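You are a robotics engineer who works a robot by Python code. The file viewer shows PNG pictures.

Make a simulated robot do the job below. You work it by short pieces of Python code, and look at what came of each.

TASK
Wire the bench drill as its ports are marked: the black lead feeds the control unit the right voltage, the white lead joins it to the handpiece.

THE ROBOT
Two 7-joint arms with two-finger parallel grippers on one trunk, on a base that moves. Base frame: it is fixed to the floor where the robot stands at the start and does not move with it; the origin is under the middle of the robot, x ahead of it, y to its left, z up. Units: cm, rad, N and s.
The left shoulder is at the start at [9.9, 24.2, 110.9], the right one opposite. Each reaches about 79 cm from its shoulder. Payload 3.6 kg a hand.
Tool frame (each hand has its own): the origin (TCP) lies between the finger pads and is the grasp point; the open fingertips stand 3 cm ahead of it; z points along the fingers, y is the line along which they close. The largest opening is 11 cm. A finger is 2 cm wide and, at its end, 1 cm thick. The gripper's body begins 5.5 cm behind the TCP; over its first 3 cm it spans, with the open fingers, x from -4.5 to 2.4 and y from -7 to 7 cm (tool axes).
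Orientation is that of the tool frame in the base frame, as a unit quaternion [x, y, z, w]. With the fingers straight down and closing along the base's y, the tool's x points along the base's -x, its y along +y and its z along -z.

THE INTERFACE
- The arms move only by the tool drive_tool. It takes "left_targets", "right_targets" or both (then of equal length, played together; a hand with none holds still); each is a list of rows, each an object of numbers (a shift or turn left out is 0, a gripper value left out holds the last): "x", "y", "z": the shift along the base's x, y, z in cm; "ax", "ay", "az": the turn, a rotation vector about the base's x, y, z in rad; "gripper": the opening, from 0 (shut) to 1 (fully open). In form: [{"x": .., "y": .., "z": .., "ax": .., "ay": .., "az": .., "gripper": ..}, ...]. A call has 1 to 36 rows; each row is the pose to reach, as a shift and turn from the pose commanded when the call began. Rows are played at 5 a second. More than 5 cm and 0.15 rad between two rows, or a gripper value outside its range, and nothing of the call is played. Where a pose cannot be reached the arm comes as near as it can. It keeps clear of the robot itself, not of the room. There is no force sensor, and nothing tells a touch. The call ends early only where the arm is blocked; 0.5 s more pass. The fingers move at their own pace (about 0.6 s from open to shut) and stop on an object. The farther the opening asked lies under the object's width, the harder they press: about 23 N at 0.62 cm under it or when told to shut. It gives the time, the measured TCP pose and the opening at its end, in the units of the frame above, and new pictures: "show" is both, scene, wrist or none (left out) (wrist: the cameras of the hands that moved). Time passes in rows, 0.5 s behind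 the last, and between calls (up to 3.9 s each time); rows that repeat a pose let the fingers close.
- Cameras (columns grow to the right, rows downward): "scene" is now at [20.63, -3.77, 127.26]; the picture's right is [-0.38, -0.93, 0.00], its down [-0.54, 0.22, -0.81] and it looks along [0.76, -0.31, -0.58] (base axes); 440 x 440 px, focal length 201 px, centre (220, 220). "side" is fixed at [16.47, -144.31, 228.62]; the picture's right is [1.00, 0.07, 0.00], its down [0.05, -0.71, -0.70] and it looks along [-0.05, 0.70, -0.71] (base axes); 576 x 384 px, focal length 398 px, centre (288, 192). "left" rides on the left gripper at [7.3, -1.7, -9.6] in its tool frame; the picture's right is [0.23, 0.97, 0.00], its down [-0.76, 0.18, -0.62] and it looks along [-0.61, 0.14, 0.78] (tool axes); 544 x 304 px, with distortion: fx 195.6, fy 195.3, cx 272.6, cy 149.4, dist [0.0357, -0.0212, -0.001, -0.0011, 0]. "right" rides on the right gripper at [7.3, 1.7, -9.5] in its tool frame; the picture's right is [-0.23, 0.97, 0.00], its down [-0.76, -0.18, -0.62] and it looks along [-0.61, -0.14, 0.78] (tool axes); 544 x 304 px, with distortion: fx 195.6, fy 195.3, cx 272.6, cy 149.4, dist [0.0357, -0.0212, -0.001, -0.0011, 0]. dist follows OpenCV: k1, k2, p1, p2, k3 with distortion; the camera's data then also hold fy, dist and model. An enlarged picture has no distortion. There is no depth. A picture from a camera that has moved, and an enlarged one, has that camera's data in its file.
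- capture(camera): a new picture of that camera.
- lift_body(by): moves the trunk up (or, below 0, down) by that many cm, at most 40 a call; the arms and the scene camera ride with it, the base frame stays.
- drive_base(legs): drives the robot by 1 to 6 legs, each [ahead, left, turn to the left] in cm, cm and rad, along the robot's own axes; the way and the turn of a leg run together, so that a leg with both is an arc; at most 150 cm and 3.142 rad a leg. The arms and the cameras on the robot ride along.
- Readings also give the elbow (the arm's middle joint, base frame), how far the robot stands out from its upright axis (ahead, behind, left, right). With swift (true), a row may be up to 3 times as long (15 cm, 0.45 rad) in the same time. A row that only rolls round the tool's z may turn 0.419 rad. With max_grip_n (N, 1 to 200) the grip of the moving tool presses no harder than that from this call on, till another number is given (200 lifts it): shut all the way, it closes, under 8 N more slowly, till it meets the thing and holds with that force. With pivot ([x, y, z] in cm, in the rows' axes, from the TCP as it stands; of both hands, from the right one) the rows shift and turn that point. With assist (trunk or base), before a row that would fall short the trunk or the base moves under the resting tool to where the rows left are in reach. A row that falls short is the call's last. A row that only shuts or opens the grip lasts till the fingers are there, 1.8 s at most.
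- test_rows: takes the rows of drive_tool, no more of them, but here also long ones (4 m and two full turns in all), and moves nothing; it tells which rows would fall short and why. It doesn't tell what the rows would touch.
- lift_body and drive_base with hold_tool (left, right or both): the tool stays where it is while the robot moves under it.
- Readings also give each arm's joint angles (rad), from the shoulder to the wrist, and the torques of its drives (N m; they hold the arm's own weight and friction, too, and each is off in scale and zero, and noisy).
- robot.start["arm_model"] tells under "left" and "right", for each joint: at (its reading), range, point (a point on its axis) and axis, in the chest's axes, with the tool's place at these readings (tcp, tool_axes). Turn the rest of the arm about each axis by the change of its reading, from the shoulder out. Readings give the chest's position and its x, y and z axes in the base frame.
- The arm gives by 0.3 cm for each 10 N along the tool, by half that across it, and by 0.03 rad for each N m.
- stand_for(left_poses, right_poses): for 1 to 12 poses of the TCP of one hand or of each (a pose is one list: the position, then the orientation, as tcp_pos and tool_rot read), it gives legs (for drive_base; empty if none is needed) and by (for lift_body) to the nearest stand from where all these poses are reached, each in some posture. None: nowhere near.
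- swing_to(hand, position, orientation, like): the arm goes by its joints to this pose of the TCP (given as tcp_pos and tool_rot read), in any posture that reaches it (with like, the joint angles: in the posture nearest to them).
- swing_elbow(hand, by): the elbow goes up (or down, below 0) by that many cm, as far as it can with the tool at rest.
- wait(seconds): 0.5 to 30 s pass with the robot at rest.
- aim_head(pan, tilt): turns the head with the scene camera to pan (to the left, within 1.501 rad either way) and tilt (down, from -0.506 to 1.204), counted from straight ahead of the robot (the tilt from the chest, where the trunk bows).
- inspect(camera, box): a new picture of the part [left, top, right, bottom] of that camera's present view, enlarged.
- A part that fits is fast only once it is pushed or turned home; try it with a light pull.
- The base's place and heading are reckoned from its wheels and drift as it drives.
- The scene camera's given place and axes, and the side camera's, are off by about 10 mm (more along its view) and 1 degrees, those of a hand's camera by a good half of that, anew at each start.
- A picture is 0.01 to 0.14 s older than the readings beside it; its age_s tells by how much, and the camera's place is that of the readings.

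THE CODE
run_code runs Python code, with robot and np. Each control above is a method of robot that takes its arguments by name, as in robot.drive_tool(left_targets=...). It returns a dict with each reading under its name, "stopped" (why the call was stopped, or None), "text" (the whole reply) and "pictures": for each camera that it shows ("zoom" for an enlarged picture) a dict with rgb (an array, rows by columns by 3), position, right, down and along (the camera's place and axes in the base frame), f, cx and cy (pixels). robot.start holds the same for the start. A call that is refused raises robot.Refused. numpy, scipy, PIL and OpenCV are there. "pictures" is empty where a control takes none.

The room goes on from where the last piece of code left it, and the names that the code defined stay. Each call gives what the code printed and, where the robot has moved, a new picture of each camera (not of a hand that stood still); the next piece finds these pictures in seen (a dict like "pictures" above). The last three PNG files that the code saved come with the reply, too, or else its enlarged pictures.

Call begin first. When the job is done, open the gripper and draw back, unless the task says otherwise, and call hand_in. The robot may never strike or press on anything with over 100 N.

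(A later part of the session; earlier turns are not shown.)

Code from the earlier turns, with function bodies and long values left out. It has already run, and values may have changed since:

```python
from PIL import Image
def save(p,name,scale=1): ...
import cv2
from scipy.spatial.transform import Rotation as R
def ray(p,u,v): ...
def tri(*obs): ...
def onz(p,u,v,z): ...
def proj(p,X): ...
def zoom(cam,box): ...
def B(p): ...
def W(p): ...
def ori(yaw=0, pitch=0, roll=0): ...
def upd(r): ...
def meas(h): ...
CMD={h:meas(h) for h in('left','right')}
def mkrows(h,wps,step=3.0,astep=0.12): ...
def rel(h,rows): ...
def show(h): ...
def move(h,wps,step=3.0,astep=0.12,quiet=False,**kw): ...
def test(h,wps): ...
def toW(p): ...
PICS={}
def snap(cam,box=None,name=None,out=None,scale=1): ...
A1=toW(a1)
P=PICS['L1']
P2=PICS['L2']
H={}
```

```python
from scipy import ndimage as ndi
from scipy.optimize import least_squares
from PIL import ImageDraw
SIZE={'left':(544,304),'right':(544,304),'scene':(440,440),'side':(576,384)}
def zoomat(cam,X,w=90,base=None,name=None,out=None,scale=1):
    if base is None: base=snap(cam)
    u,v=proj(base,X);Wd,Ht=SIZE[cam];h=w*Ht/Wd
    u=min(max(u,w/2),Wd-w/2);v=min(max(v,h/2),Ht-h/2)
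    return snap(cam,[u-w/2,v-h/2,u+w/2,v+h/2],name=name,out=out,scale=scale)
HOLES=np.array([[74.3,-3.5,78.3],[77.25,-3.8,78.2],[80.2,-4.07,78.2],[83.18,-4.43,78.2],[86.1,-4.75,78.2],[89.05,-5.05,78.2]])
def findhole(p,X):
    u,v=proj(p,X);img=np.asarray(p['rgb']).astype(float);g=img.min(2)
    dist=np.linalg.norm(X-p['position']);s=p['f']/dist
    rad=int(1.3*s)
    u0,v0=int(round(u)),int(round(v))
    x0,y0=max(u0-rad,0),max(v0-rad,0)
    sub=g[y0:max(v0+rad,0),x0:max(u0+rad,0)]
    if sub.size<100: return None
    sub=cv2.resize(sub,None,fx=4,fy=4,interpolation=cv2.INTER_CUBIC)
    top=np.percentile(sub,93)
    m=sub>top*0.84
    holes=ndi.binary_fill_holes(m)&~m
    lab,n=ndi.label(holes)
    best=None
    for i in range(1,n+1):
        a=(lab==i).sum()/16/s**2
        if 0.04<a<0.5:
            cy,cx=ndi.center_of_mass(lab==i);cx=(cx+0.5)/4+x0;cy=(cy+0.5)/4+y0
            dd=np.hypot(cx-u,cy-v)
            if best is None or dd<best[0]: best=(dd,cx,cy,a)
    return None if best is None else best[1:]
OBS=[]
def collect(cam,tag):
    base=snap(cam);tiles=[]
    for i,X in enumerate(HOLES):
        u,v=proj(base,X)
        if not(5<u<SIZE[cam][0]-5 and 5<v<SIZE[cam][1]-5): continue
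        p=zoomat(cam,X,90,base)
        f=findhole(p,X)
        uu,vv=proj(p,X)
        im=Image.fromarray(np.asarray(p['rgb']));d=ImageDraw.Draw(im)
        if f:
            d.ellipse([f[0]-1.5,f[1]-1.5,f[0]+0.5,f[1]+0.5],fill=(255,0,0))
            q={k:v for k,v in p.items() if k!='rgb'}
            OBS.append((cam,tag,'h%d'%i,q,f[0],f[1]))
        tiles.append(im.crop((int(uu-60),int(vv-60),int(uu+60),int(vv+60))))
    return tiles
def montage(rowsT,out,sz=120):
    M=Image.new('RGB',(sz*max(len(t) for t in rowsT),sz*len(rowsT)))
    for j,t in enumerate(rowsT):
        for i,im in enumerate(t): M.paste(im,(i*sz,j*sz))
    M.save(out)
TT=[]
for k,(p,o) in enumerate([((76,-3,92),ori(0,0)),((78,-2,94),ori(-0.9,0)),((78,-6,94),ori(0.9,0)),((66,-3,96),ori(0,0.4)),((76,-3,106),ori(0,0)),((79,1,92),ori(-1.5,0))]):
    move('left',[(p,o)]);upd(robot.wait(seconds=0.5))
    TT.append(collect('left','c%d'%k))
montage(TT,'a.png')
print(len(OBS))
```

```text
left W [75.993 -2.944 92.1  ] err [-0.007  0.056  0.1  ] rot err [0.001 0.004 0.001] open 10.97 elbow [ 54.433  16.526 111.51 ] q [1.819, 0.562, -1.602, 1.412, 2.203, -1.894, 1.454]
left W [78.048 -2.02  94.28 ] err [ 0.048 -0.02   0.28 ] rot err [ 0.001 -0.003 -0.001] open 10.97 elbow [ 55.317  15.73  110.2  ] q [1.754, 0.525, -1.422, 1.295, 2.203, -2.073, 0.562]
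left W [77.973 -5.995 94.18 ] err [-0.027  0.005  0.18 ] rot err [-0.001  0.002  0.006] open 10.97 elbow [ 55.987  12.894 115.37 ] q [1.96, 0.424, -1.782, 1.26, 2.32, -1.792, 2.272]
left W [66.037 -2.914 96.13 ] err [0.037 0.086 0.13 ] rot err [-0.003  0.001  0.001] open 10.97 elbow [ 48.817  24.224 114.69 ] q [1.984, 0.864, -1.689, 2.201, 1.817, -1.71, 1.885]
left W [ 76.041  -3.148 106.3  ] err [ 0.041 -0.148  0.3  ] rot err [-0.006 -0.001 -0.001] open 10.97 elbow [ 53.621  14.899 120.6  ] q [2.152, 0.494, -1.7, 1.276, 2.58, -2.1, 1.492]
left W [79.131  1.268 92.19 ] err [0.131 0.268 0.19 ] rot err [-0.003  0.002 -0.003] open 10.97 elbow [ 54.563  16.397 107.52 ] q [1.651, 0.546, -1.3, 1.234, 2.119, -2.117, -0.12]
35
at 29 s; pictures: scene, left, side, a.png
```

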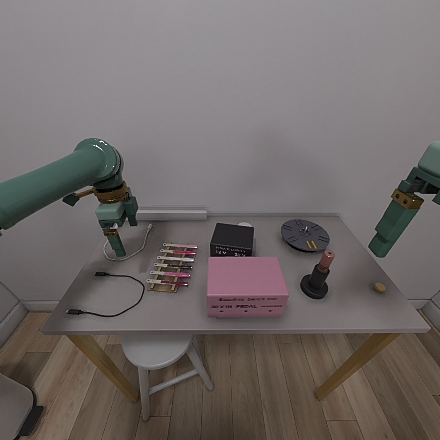

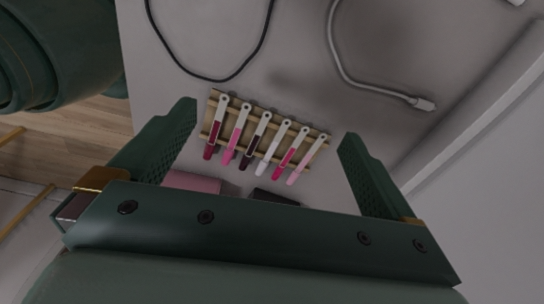

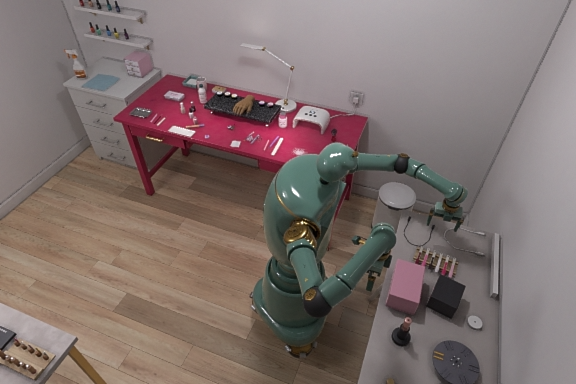

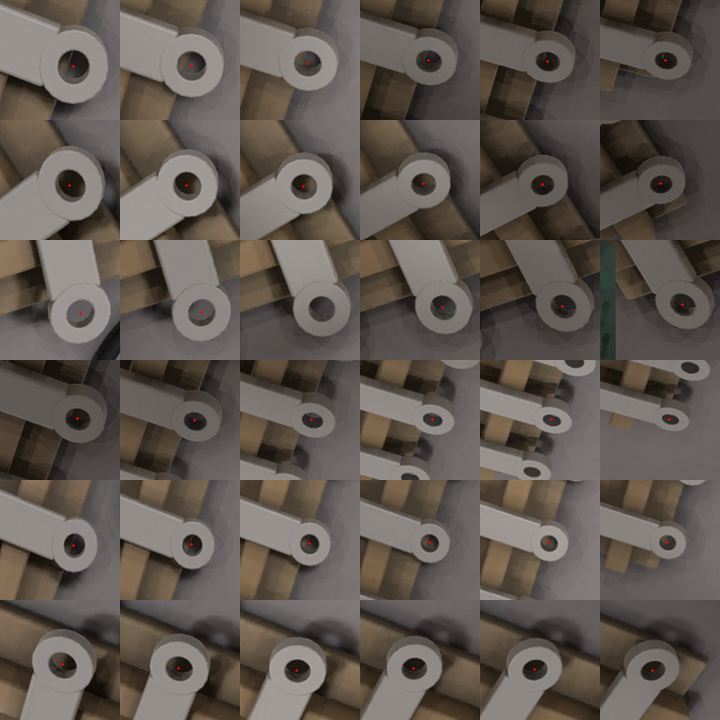

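```python
CAL={'left':np.zeros(6),'right':np.zeros(6)}
def fix(p,c=None):
    if p['cam'] not in('left','right') or p.get('fixed'): return p
    if c is None: c=CAL[p['cam']]
    tp,tr=p['tool'];q=dict(p)
    dR=R.from_rotvec(tr.apply(c[:3]))
    for k in('right','down','along'): q[k]=dR.apply(p[k])
    q['position']=p['position']+tr.apply(c[3:]);q['fixed']=True
    return q
def solve(cams,X0):
    names=sorted({o[2] for o in OBS})
    def res(x,raw=False):
        cs={c:x[6*i:6*i+6] for i,c in enumerate(cams)};Xs=x[6*len(cams):].reshape(-1,3);out=[]
        for cam,tag,n,p,u,v in OBS:
            if cam not in cs: continue
            q=fix(p,cs[cam]);X=Xs[names.index(n)]
            e=(proj(q,X)-[u,v])/p['f']*np.linalg.norm(X-q['position'])
            out+=list(e/0.03)
        if raw: return np.array(out)*0.03
        for c in cams: out+=list(cs[c][:3]/0.012)+list(cs[c][3:]/0.5)
        return np.array(out)
    x0=np.concatenate([np.zeros(6*len(cams))]+[X0[n] for n in names])
    s=least_squares(res,x0,loss='soft_l1')
    cov=np.linalg.inv(s.jac.T@s.jac);sd=np.sqrt(np.diag(cov))
    e=res(s.x,True);print('rms cm',np.sqrt((e**2).mean()),'max',abs(e).max())
    for i,c in enumerate(cams): CAL[c]=s.x[6*i:6*i+6];print(c,np.round(CAL[c],4).tolist(),'sd',np.round(sd[6*i:6*i+6],4).tolist())
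    return dict(zip(names,s.x[6*len(cams):].reshape(-1,3))),e
X0={'h%d'%i:HOLES[i] for i in range(6)}
XS,e=solve(['left'],X0);print(XS)
for t in sorted({o[1] for o in OBS}):
    idx=[i for i,o in enumerate(OBS) if o[1]==t];print(t,e.reshape(-1,2)[idx].mean(0),e.reshape(-1,2)[idx].std(0))
p=OBS[0][3];print(p['tool'][1].inv().apply(p['position']-p['tool'][0]))
```

```text
rms cm 0.03417174890442996 max 0.0988799834141273
left [0.0049, 0.0027, -0.0084, 0.189, -0.2474, 0.3904] sd [0.0017, 0.002, 0.0073, 0.1058, 0.0969, 0.1377]
{'h0': array([74.076, -3.468, 77.781]), 'h1': array([77.007, -3.78 , 77.783]), 'h2': array([79.954, -4.091, 77.76 ]), 'h3': array([82.881, -4.401, 77.763]), 'h4': array([85.822, -4.717, 77.748]), 'h5': array([88.761, -5.028, 77.731])}
c0 [ 0.081 -0.013] [0.01  0.006]
c1 [-0.039 -0.002] [0.005 0.004]
c2 [-0.024  0.008] [0.007 0.002]
c3 [-0.049 -0.004] [0.018 0.005]
c4 [0.028 0.003] [0.006 0.021]
c5 [0.02 0.01] [0.01  0.005]
[ 7.163 -1.648 -9.585]
at 29 s; pictures: none, as the robot has not moved
```

```python
move('left',[((77,7,92),ori(-1.5,0))]);upd(robot.wait(seconds=0.5))
b=snap('left',name='L4',out='c.png',scale=2)
move('left',[((72,5,92),ori(-1.5,0))]);upd(robot.wait(seconds=0.5))
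b=snap('left',name='L5',out='c.png',scale=2)
zoomat('left',[65.8,14.8,75.3],90,name='L5a',out='a.png',scale=2)
zoomat('left',[78.1,13.6,75.3],90,name='L5b',out='b.png',scale=2)
```

```text
left W [77.009  7.202 92.18 ] err [0.009 0.202 0.18 ] rot err [-0.004 -0.002 -0.001] open 10.97 elbow [ 51.657  21.077 107.42 ] q [1.625, 0.721, -1.279, 1.361, 2.14, -2.124, -0.164]
left W [72.099  5.062 92.15 ] err [0.099 0.062 0.15 ] rot err [-0.003 -0.005 -0.002] open 10.97 elbow [ 49.801  23.696 107.51 ] q [1.604, 0.815, -1.292, 1.639, 2.18, -2.124, 0.023]
at 32 s; pictures: scene, left, side, c.png, a.png, b.png
```

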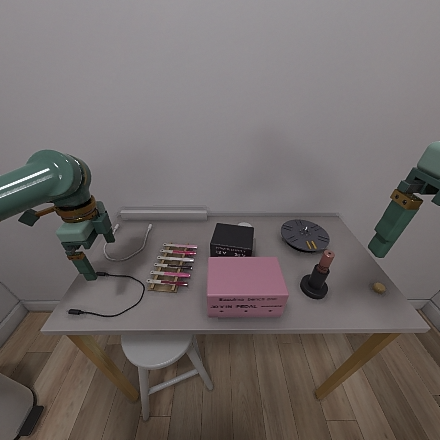

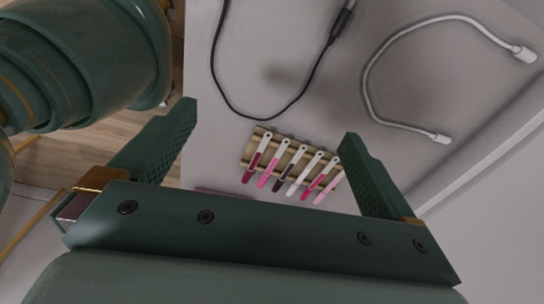

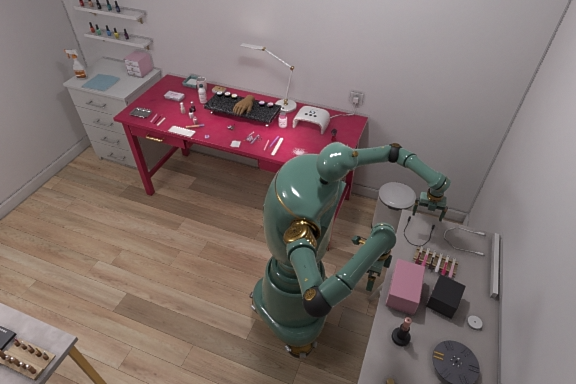

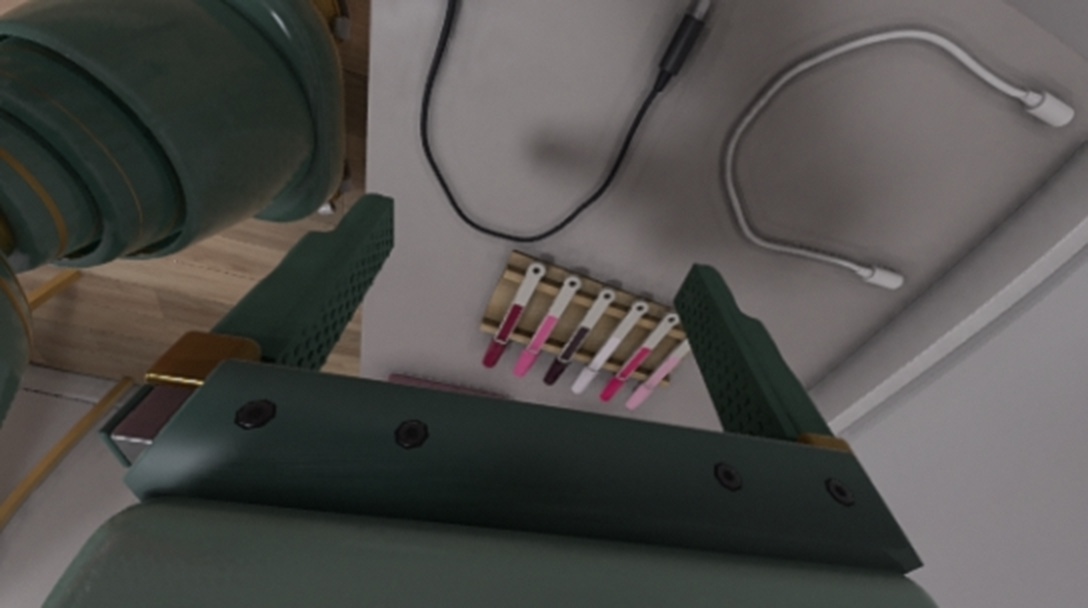

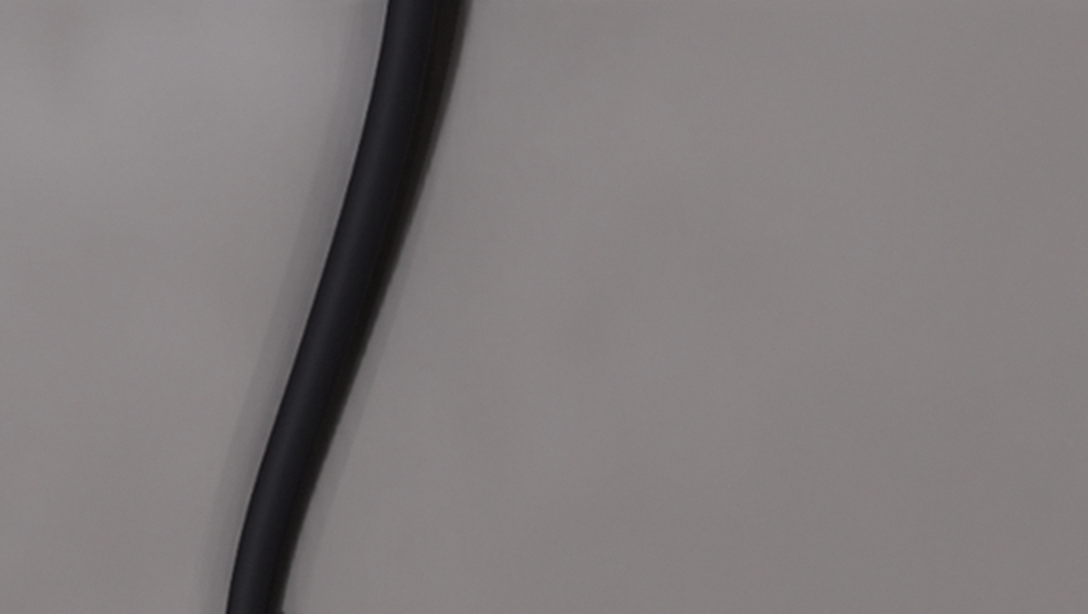

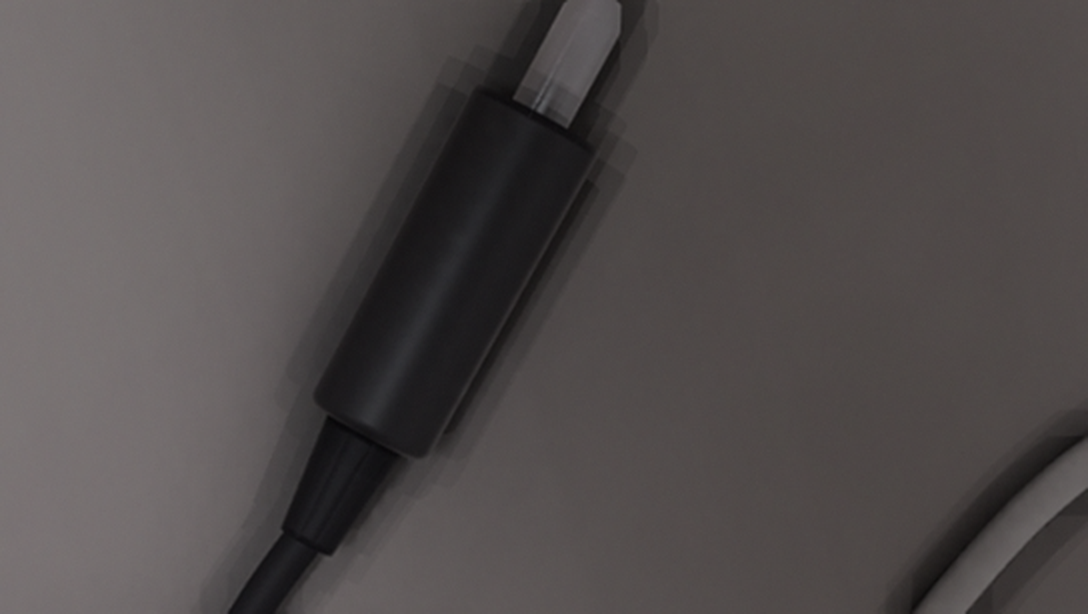

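```python
def F(n): return fix(PICS[n])
def T(*obs,s=2): return tri(*[(F(n),u/s,v/s) for n,u,v in obs])
a=T(('L3b',349,261),('L5b',308,541));print('relief end',a)
b=T(('L3b',435,285),('L5b',369,430));print('body back',b)
c=T(('L3b',659,346),('L5b',536,120));print('body front',c)
d=T(('L3b',727,363),('L5b',600,-5));print('tip',d)
zc=c[0][2]
print(np.linalg.norm(a[0]-b[0]),np.linalg.norm(b[0]-c[0]),np.linalg.norm(c[0]-d[0]))
p=F('L5b');print('dia',np.linalg.norm(onz(p,474/2,89/2,zc)-onz(p,596/2,152/2,zc)),'pin',np.linalg.norm(onz(p,513/2,98/2,zc)-onz(p,567/2,127/2,zc)))
p=F('L3a');print([onz(p,u/2,v/2,zc) for u,v in[(288,212),(404,255),(694,366),(793,402)]])
p=F('L3')
pts=[(588,97),(555,85),(520,66),(480,45),(445,33),(415,30),(385,38),(350,59),(323,78),(312,105),(314,145),(324,180),(345,202),(397,240),(430,257),(470,267),(500,274),(519,283)]
P3=np.array([onz(p,u/2,v/2,zc-0.4) for u,v in pts]);print('black cable',np.linalg.norm(np.diff(P3,axis=0),axis=1).sum());print(P3)
p=F('L5')
pts=[(1022,95),(990,78),(960,53),(930,38),(900,34),(860,42),(820,58),(785,77),(755,108),(735,140),(728,175),(735,210),(750,238),(780,249),(820,256),(858,268)]
P3=np.array([onz(p,u/2,v/2,zc-0.4) for u,v in pts]);print('white cable',np.linalg.norm(np.diff(P3,axis=0),axis=1).sum());print(P3)
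```

```text
relief end (array([77.176,  9.716, 76.43 ]), [0.03, 0.03])
body back (array([77.288, 10.704, 76.4  ]), [0.03, 0.03])
body front (array([77.466, 13.262, 76.493]), [0.02, 0.02])
tip (array([77.581, 14.143, 76.374]), [0.02, 0.02])
0.9948570074145294 2.5666163827717887 0.8964275485238636
dia 1.2240490206423682 pin 0.5454274315320844
[array([65.475, 10.761, 76.493]), array([65.549, 11.748, 76.493]), array([65.768, 14.313, 76.493]), array([65.831, 15.213, 76.493])]
black cable 31.85361597954591
[[65.597 10.848 76.093]
 [65.484  9.164 76.093]
 [65.124  7.392 76.093]
 [64.764  5.482 76.093]
 [64.7    3.917 76.093]
 [64.914  2.623 76.093]
 [65.542  1.334 76.093]
 [66.766 -0.237 76.093]
 [67.885 -1.524 76.093]
 [69.252 -2.174 76.093]
 [71.254 -2.317 76.093]
 [73.112 -2.018 76.093]
 [74.185 -1.    76.093]
 [76.01   1.888 76.093]
 [76.763  3.917 76.093]
 [76.902  6.466 76.093]
 [76.972  8.44  76.093]
 [77.385  9.794 76.093]]
white cable 36.480273801119715
[[97.777 16.106 76.093]
 [95.05  16.089 76.093]
 [92.259 16.438 76.093]
 [90.054 16.423 76.093]
 [88.345 16.034 76.093]
 [86.57  15.061 76.093]
 [85.04  13.787 76.093]
 [83.819 12.437 76.093]
 [83.209 10.566 76.093]
 [83.168  8.653 76.093]
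 [84.044  6.617 76.093]
 [85.949  4.618 76.093]
 [88.292  3.037 76.093]
 [90.968  2.905 76.093]
 [94.202  3.285 76.093]
 [97.728  3.265 76.093]]
at 32 s; pictures: none, as the robot has not moved
```

```python
move('left',[((76,-10,99),ori(-1.5,0)),((76,-22,98),ori(-1.5,0))]);upd(robot.wait(seconds=0.5))
b=snap('left',name='L6',out='c.png',scale=2)
zoomat('left',[80,-27,80],180,name='L6a',out='a.png',scale=2)
zoomat('left',[68,-27,82],220,name='L6b',out='b.png',scale=2)
```

```text
left W [ 75.91  -22.051  98.02 ] err [-0.09  -0.051  0.02 ] rot err [0.    0.    0.001] open 10.97 elbow [ 57.815   0.351 112.74 ] q [1.838, 0.016, -1.414, 1.012, 2.265, -2.142, 0.232]
at 35 s; pictures: scene, left, side, c.png, a.png, b.png
```

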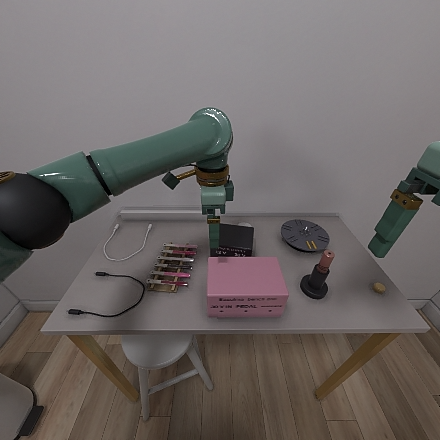

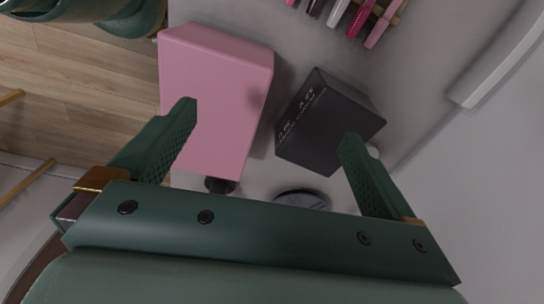

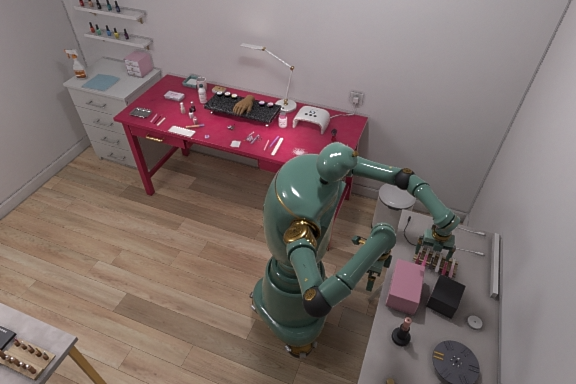

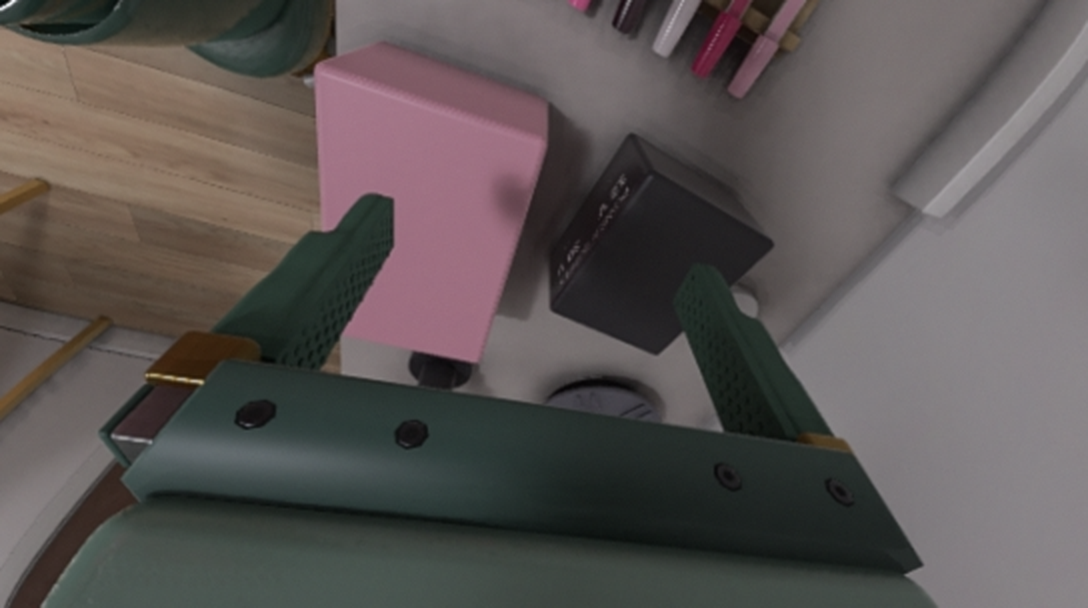

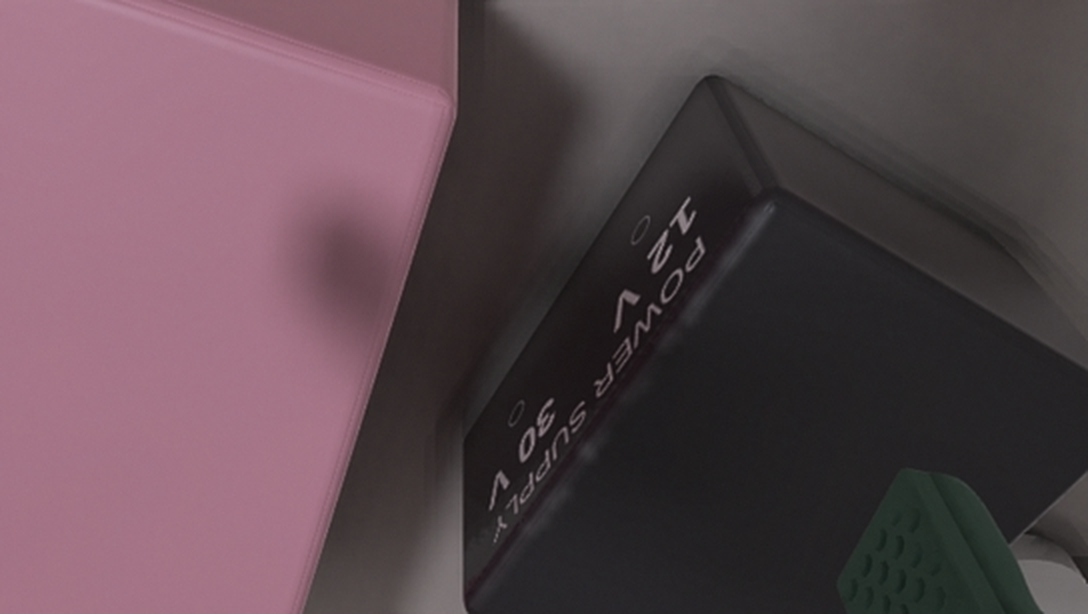

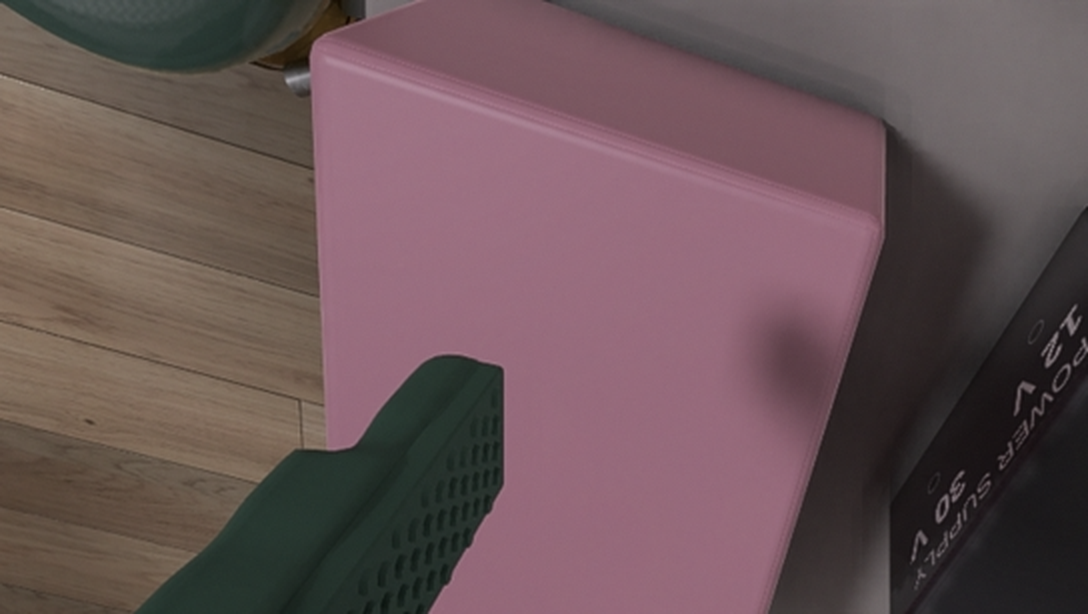

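```python
A1['cam']='left';A1['tool']=PICS['L0']['tool'];PICS['A1']=A1
print('12V',T(('A1',640,222),('L1z',563,432),('L6a',640,230)))
print('30V',T(('A1',470,148),('L1z',360,339),('L6a',517,413)))
print('sup top FL',T(('L1z',660,556),('L6a',772,190)))
print('sup bot FL',T(('L1z',666,444),('L6a',712,73)))
print('sup bot FR',T(('L1z',274,264),('L6a',463,438)))
print('sup top FR',T(('L1z',166,345),('L6',549,309)))
print('sup top BL',T(('L1',494,304),('L6',775,243)))
print('pink top BL',T(('L1z',750,305),('L6a',455,102)))
print('pink top BR',T(('L1',224,17),('L6',480,363)))
print('pink top FL',T(('L2',170,36),('L6b',312,42)))
print('pink bot FL',T(('L2',275,19),('L6',383,41)))
print('pink bot BL',T(('L2',395,177),('L6b',886,122)))
print('sup top BR',onz(F('L6'),657/2,354/2,84))
print('table edge',[onz(F('L6'),u/2,v/2,75.8) for u,v in[(337,10),(341,360)]],[onz(F('L5'),u/2,v/2,75.8) for u,v in[(372,10),(361,360)]])
```

```text
12V (array([ 81.304, -24.205,  79.435]), [0.06, 0.11, 0.07])
30V (array([ 80.198, -30.01 ,  79.307]), [0.07, 0.12, 0.06])
sup top FL (array([ 82.262, -21.127,  83.954]), [0.11, 0.11])
sup bot FL (array([ 82.245, -21.042,  75.992]), [0.03, 0.03])
sup bot FR (array([ 79.766, -33.219,  75.997]), [0.12, 0.12])
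sup top FR (array([ 79.82, -33.35,  84.03]), [0.21, 0.21])
sup top BL (array([ 92.515, -23.107,  83.723]), [0.06, 0.06])
pink top BL (array([ 75.512, -20.848,  85.943]), [0.07, 0.07])
pink top BR (array([ 75.702, -39.437,  85.409]), [0.06, 0.06])
pink top FL (array([ 64.044, -20.945,  85.493]), [0.18, 0.18])
pink bot FL (array([ 64.171, -20.783,  76.42 ]), [0.02, 0.02])
pink bot BL (array([ 75.558, -20.749,  76.436]), [0.06, 0.06])
sup top BR [ 89.949 -35.21   84.   ]
table edge [array([ 61.064, -20.103,  75.8  ]), array([ 61.062, -54.664,  75.8  ])] [array([61.373,  8.474, 75.8  ]), array([ 61.406, -19.636,  75.8  ])]
at 35 s; pictures: none, as the robot has not moved
```

```python
print('stick tips',[onz(F('L6'),u/2,v/2,77.8) for u,v in[(735,97),(700,76),(660,55),(622,32)]])
print('disc',T(('A1',371,537),('L1',389,292)),onz(F('L1'),389/2,292/2,76.5),onz(F('L1'),419/2,295/2,76.5))
print('wheel edge',[onz(F('L1'),u/2,v/2,78) for u,v in[(240,230),(225,190),(200,280),(105,203)]])
move('left',[((66,-3,100),ori(-0.5,0))])
def resync():
    for h in('left','right'): CMD[h]=meas(h)
r=upd(robot.drive_base(legs=[[12,0,0]]));print(r['text']);resync()
```

```text
stick tips [array([ 87.431, -16.53 ,  77.8  ]), array([ 84.508, -16.145,  77.8  ]), array([ 81.446, -15.881,  77.8  ]), array([ 78.627, -15.507,  77.8  ])]
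disc (array([ 98.943, -33.847,  77.14 ]), [0.03, 0.03]) [ 99.503 -34.076  76.5  ] [ 99.138 -30.954  76.5  ]
wheel edge [array([ 94.198, -46.616,  78.   ]), array([ 90.38 , -46.985,  78.   ]), array([101.225, -51.688,  78.   ]), array([ 94.206, -57.482,  78.   ])]
left W [ 65.954  -2.844 100.41 ] err [-0.046  0.156  0.41 ] rot err [-0.002 -0.002  0.007] open 10.97 elbow [ 50.743  21.76  117.35 ] q [2.065, 0.749, -1.648, 1.868, 2.44, -1.972, 1.265]
time_s: 39.7
left_tcp_pos: [74.17, -24.18, 100.42]
left_tool_rot: [0.377, 0.926, -0.002, -0.001]
left_opening: 10.97
left_joint angles: [2.065, 0.747, -1.649, 1.864, 2.443, -1.976, 1.264]
left_joint torques: [13.98, -1.22, 6.87, -1.74, -0.08, 0.13, 0.14]
left_elbow: [66.23, 3.58, 117.51]
right_tcp_pos: [51.43, -65.91, 111.13]
right_tool_rot: [0.137, 0.991, 0.0, -0.001]
right_opening: 11.02
right_joint angles: [2.246, 1.093, -1.405, 2.11, -2.061, 2.505, -3.0]
right_joint torques: [9.52, -2.63, 5.55, -2.59, 0.01, 0.11, 0.04]
right_elbow: [32.26, -84.1, 118.77]
trunk travel left (down, up): [-22.7, 53.6]
robot x, y, heading: [21.61, -29.02, -0.271]
stands out: [54.6, 30.5, 49.7, 57.3]
chest position: [29.51, -30.93, 111.2]
chest axes: [[0.9388, -0.2642, -0.221], [0.2709, 0.9626, 0.0001], [0.2127, -0.0599, 0.9753]]
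head pan, tilt: [-0.002, 0.651]
at 40 s; pictures: scene, right, left, side
```

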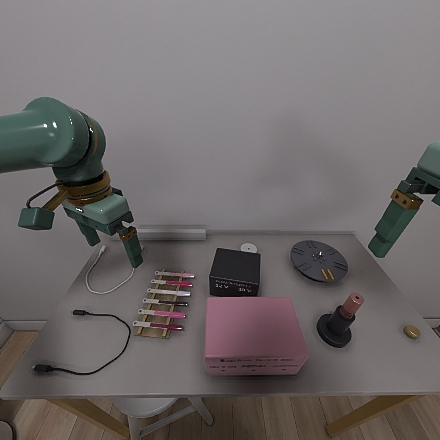

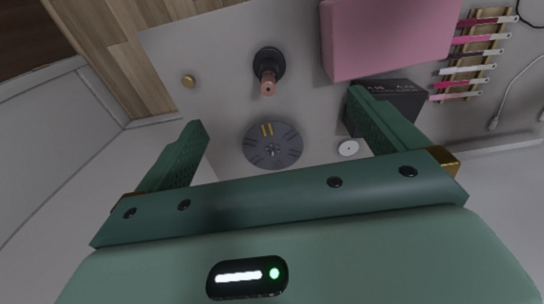

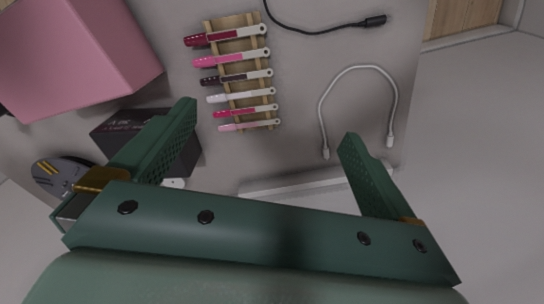

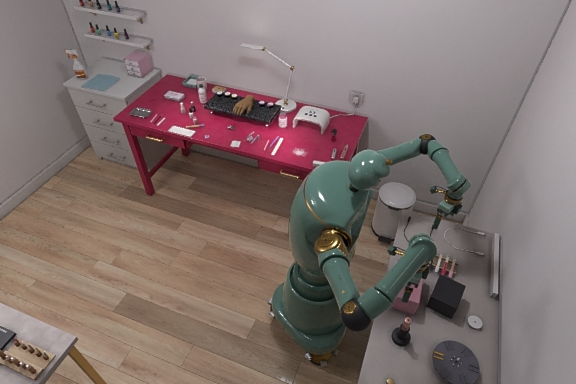

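```python
HOLES=np.array([XS['h%d'%i] for i in range(6)])
OBS_old=list(OBS);n0=len(OBS)
TT=[]
for k,(p,o) in enumerate([((77,-3,93),ori(0,0)),((79,-2,94),ori(-1.2,0)),((78,-6,94),ori(0.9,0))]):
    move('left',[(p,o)]);upd(robot.wait(seconds=0.5))
    TT.append(collect('left','d%d'%k))
move('left',[((72,24,104),ori(0,0))])
for k,(p,o) in enumerate([((74,-8,108),ori(0,0)),((77,-5,93),ori(0,0)),((79,-7,94),ori(0.9,0)),((79,-9,95),ori(1.6,0)),((70,-7,96),ori(0.3,0.4)),((79,-4,95),ori(-0.5,0))]):
    move('right',[(p,o)]);upd(robot.wait(seconds=0.5))
    TT.append(collect('right','r%d'%k))
OBS[n0:]=[(o[0],o[1],'g'+o[2][1:])+o[3:] for o in OBS[n0:]]
montage(TT,'a.png')
X0.update({'g%d'%i:HOLES[i] for i in range(6)})
XS,e=solve(['left','right'],X0);print(XS)
for t in sorted({o[1] for o in OBS}):
    idx=[i for i,o in enumerate(OBS) if o[1]==t];print(t,e.reshape(-1,2)[idx].mean(0),e.reshape(-1,2)[idx].std(0))
```

```text
left W [76.993 -2.947 92.94 ] err [-0.007  0.053 -0.06 ] rot err [ 0.002  0.    -0.003] open 10.97 elbow [ 62.836  22.148 114.86 ] q [1.979, 0.763, -1.768, 1.95, 2.21, -1.758, 1.702]
left W [79.021 -1.969 93.85 ] err [ 0.021  0.031 -0.15 ] rot err [-0.003 -0.001 -0.007] open 10.97 elbow [ 63.049  22.095 111.67 ] q [1.826, 0.77, -1.548, 1.864, 2.246, -1.958, 0.524]
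left W [78.096 -6.022 93.93 ] err [ 0.096 -0.022 -0.07 ] rot err [0.006 0.002 0.   ] open 10.97 elbow [ 64.459  18.64  119.02 ] q [2.129, 0.623, -1.937, 1.873, 2.265, -1.604, 2.545]
left W [ 72.499  24.115 103.7  ] err [ 0.499  0.115 -0.3  ] rot err [ 0.004  0.001 -0.009] open 10.97 elbow [ 45.979  33.043 114.56 ] q [2.316, 1.395, -1.787, 1.812, 2.59, -2.328, 1.276]
right W [ 74.097  -8.254 108.25 ] err [ 0.097 -0.254  0.25 ] rot err [-0.002  0.002  0.005] open 11.02 elbow [ 66.788 -35.558 121.04 ] q [2.142, -0.236, -1.442, 1.121, -2.051, 2.187, -2.505]
right W [77.015 -5.157 93.3  ] err [ 0.015 -0.157  0.3  ] rot err [-0.     0.002  0.005] open 11.02 elbow [ 67.244 -32.513 111.93 ] q [1.827, -0.34, -1.564, 0.983, -2.168, 1.93, -2.443]
right W [78.412 -6.472 93.89 ] err [-0.588  0.528 -0.11 ] rot err [ 0.003 -0.005 -0.284] open 11.02 elbow [ 66.826 -32.508 117.17 ] q [2.042, -0.34, -1.899, 0.981, -1.635, 1.642, -3.005]
right W [78.363 -6.372 93.96 ] err [-0.637  2.628 -1.04 ] rot err [ 0.003 -0.002 -0.974] open 11.02 elbow [ 66.826 -32.508 117.17 ] q [2.042, -0.34, -1.895, 0.981, -1.637, 1.646, -3.014]
right W [69.416 -4.533 94.91 ] err [-0.584  2.467 -1.09 ] rot err [ 0.364  0.103 -0.9  ] open 11.02 elbow [ 66.118 -33.846 121.68 ] q [2.199, -0.295, -1.819, 1.632, -2.03, 1.442, -0.913]
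right W [75.78  -2.349 94.16 ] err [-3.22   1.651 -0.84 ] rot err [ 0.042 -0.108 -0.75 ] open 11.02 elbow [ 66.153 -30.6   113.25 ] q [1.894, -0.41, -1.618, 1.002, -2.15, 1.854, -1.061]
rms cm 0.061820500925729126 max 0.272758535622775
left [0.0059, 0.0025, -0.0082, 0.2038, -0.1965, 0.5041] sd [0.0018, 0.0019, 0.0062, 0.0914, 0.0894, 0.1068]
right [-0.0155, 0.0058, -0.0095, -0.2878, -0.5798, -0.4991] sd [0.0019, 0.0019, 0.0064, 0.0876, 0.0608, 0.1661]
{'g0': array([73.771, -3.356, 77.619]), 'g1': array([76.733, -3.65 , 77.635]), 'g2': array([79.656, -3.945, 77.706]), 'g3': array([82.637, -4.24 , 77.667]), 'g4': array([85.586, -4.542, 77.665]), 'g5': array([88.537, -4.844, 77.65 ]), 'h0': array([74.084, -3.458, 77.668]), 'h1': array([77.013, -3.771, 77.673]), 'h2': array([79.955, -4.074, 77.663]), 'h3': array([82.878, -4.388, 77.665]), 'h4': array([85.819, -4.702, 77.649]), 'h5': array([88.758, -5.012, 77.63 ])}
c0 [ 0.066 -0.   ] [0.006 0.004]
c1 [-0.053 -0.   ] [0.004 0.003]
c2 [-0.045  0.027] [0.014 0.003]
c3 [-0.047 -0.028] [0.014 0.009]
c4 [0.028 0.015] [0.009 0.024]
c5 [-0.001  0.007] [0.009 0.003]
d0 [ 0.054 -0.032] [0.005 0.043]
d1 [-0.076  0.018] [0.035 0.011]
d2 [ 0.226 -0.04 ] [0.028 0.035]
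r0 [ 0.008 -0.012] [0.008 0.01 ]
r1 [ 0.027 -0.087] [0.007 0.034]
r2 [-0.058  0.028] [0.027 0.005]
r3 [-0.062  0.018] [0.027 0.005]
r4 [-0.018  0.05 ] [0.042 0.01 ]
r5 [ 0.107 -0.041] [0.025 0.018]
at 67 s; pictures: scene, right, left, side, a.png
```

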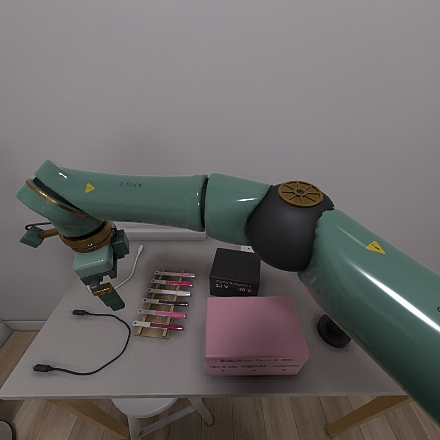

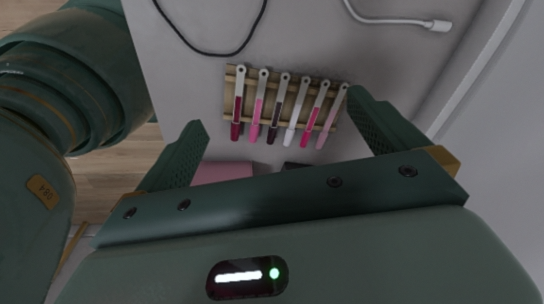

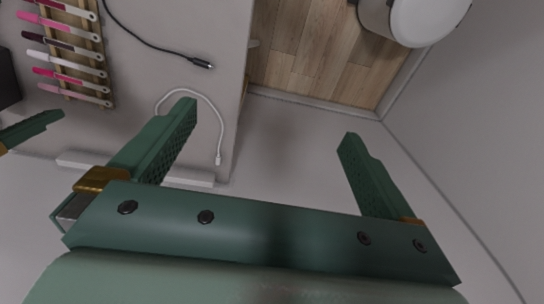

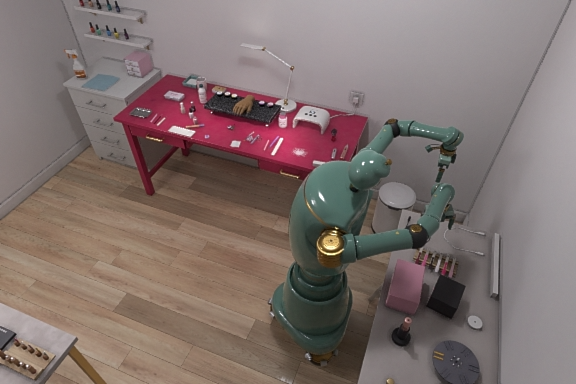

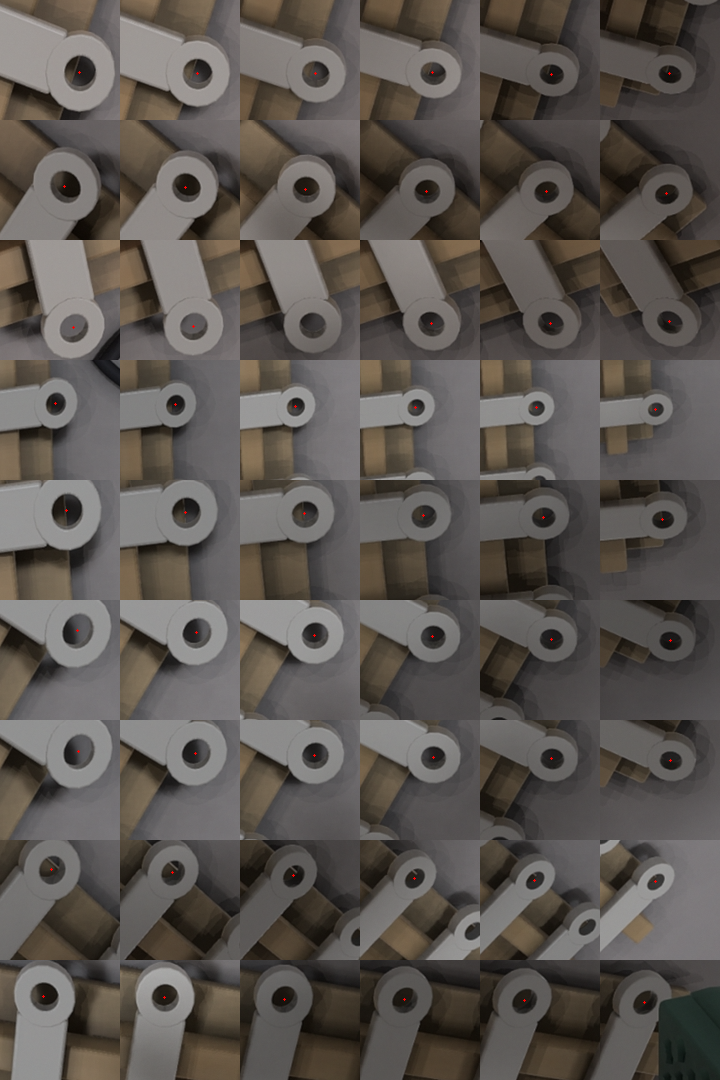

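```python
resync()
class Short(Exception): pass
def move(h,wps,step=3.0,astep=0.12,quiet=False,contact=False,**kw):
    rows=mkrows(h,wps,step,astep);r=None
    while rows:
        ch,rows=rows[:36],rows[36:]
        r=upd(robot.drive_tool(**{h+'_targets':rel(h,ch)},**kw))
        CMD[h]=(ch[-1][0],ch[-1][1])
        p,rr=meas(h)
        extra=[l for l in r['text'].split('\n') if l and not any(l.startswith(k) for k in('time_s','left_','right_','trunk travel','robot x','stands out','chest ','head pan'))]
        if extra: print('TEXT',extra)
        bad=np.linalg.norm(p-CMD[h][0])>1.0 or (rr*CMD[h][1].inv()).magnitude()>0.06
        if r['stopped'] or (bad and not contact):
            show(h);CMD[h]=(p,rr);raise Short(str(r['stopped']))
    if not quiet: show(h)
    return r
test('right',[((76,-10,104),ori(-0.6,0)),((74,-45,104),ori(-0.6,0))])
move('right',[((76,-10,104),ori(-0.6,0)),((74,-45,104),ori(-0.6,0))]);upd(robot.wait(seconds=0.5))
snap('right',name='R1',out='c.png',scale=2)
zoomat('right',[73,-51,86],140,name='R1a',out='a.png',scale=2)
zoomat('scene',[73,-50,84],80,name='S1a',out='b.png',scale=2)
```

```text
every row is in reach
TEXT ["right joints allow a turn about the tool's z of: [5.585, -0.873]"]
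right W [ 74.041 -45.188 103.92 ] err [ 0.041 -0.188 -0.08 ] rot err [ 0.004 -0.003  0.   ] open 11.02 elbow [ 58.04 -69.33 118.49] q [2.162, 0.944, -1.641, 2.016, -1.974, 2.072, -2.154]
at 72 s; pictures: scene, right, side, c.png, a.png, b.png
```

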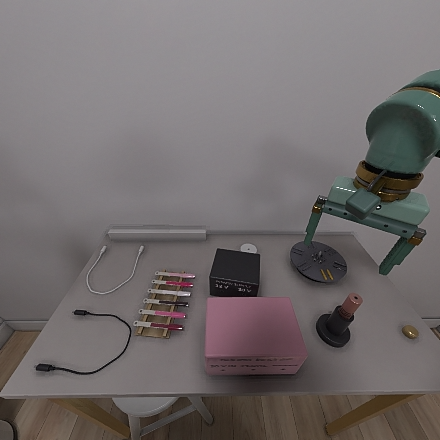

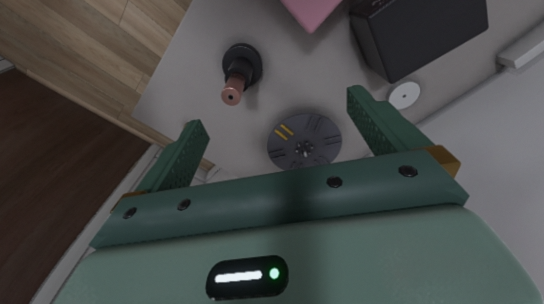

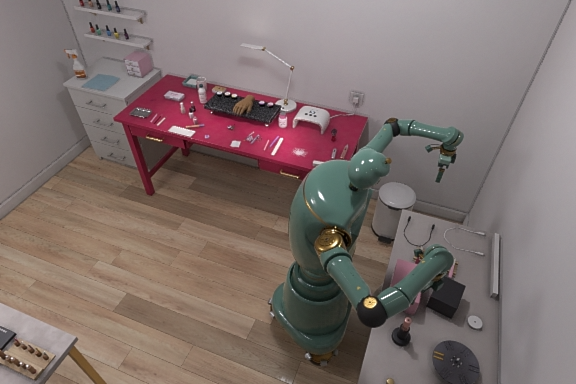

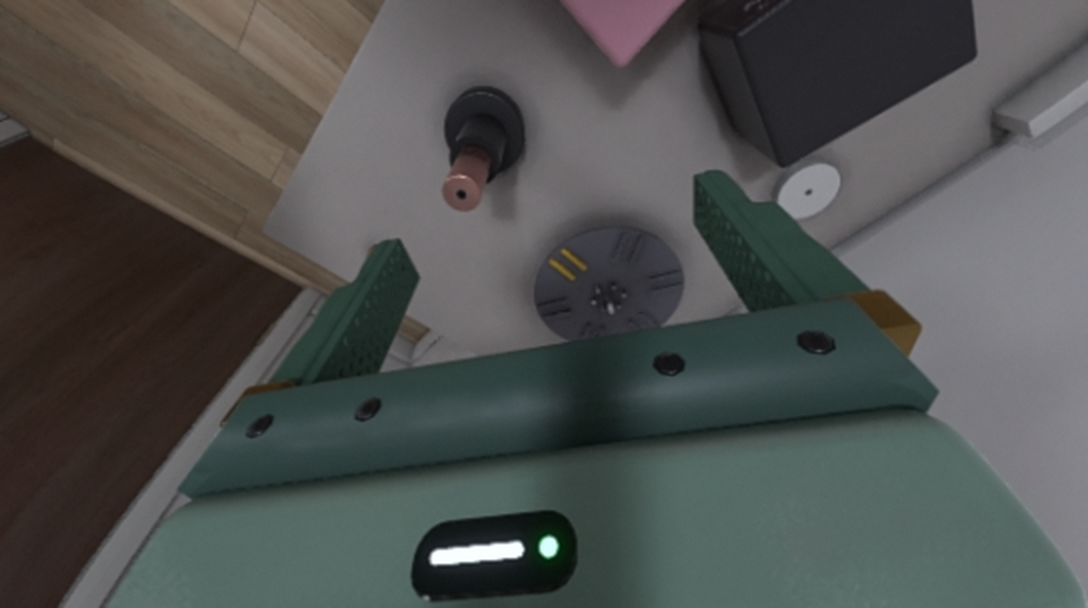

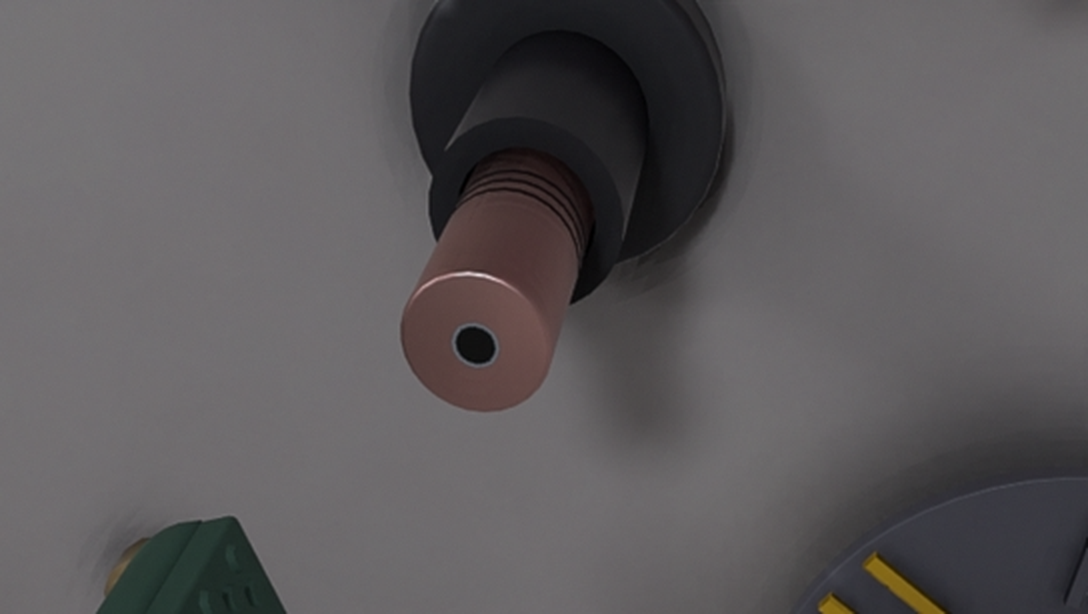

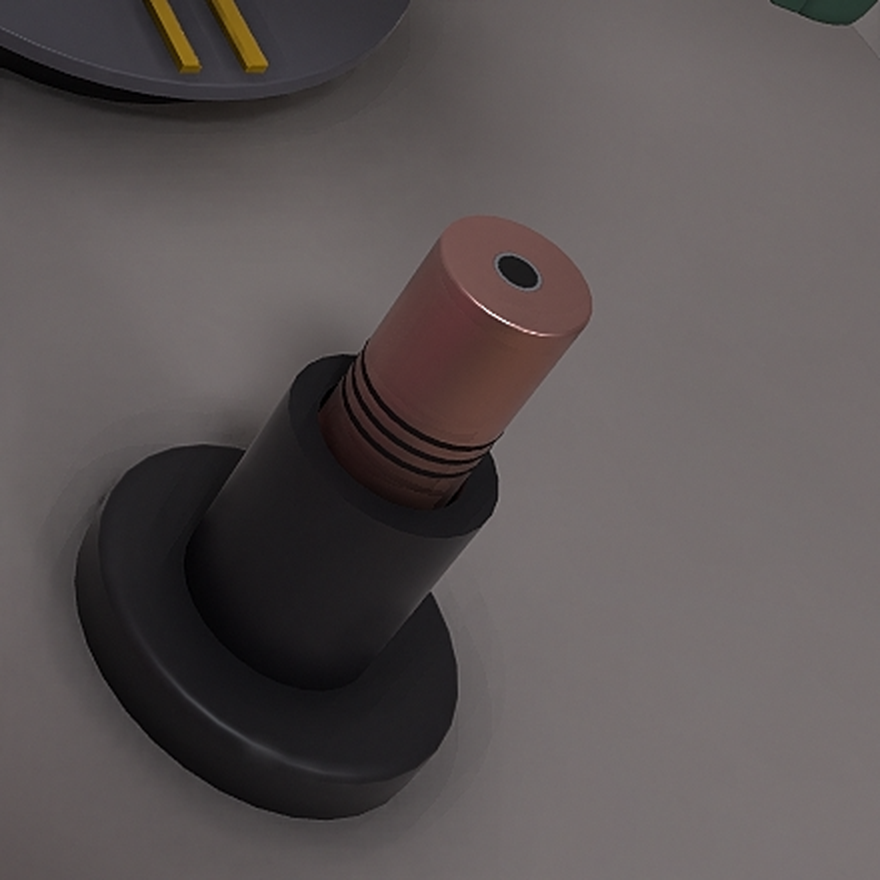

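```python
move('right',[((60,-42,100),ori(-0.4,0.35))]);upd(robot.wait(seconds=0.5))
snap('right',name='R2')
zoomat('right',[73,-51,88],90,name='R2a',out='a.png',scale=2)
zoomat('right',[64,-30,81],200,name='R2b',out='b.png',scale=2)
move('right',[((58,-30,94),ori(-0.3,0.4))]);upd(robot.wait(seconds=0.5))
snap('right',name='R3')
zoomat('right',[64,-30,81],220,name='R3b',out='c.png',scale=2)
```

```text
TEXT ['right hand out of reach, approached as far as the arm can: row 4 (row 4: joint 4 at its end (1 is at the shoulder); short by 2.3 cm and 0.07 rad)', "right joints allow a turn about the tool's z of: [5.236, -1.222]"]
right W [ 64.974 -43.29  101.54 ] err [ 4.974 -1.29   1.54 ] rot err [ 0.056  0.102 -0.069] open 11.02 elbow [ 56.981 -70.134 118.68 ] q [2.18, 0.986, -1.588, 2.513, -2.098, 2.049, -1.836]
Traceback (most recent call last):
  File "code20", line 2, in <module>
    move('right',[((60,-42,100),ori(-0.4,0.35))]);upd(robot.wait(seconds=0.5))
    ~~~~^^^^^^^^^^^^^^^^^^^^^^^^^^^^^^^^^^^^^^^^^
  File "code19", line 15, in move
    show(h);CMD[h]=(p,rr);raise Short(str(r['stopped']))
                          ^^^^^^^^^^^^^^^^^^^^^^^^^^^^^^
Short: None
at 73 s; pictures: scene, right, side
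```

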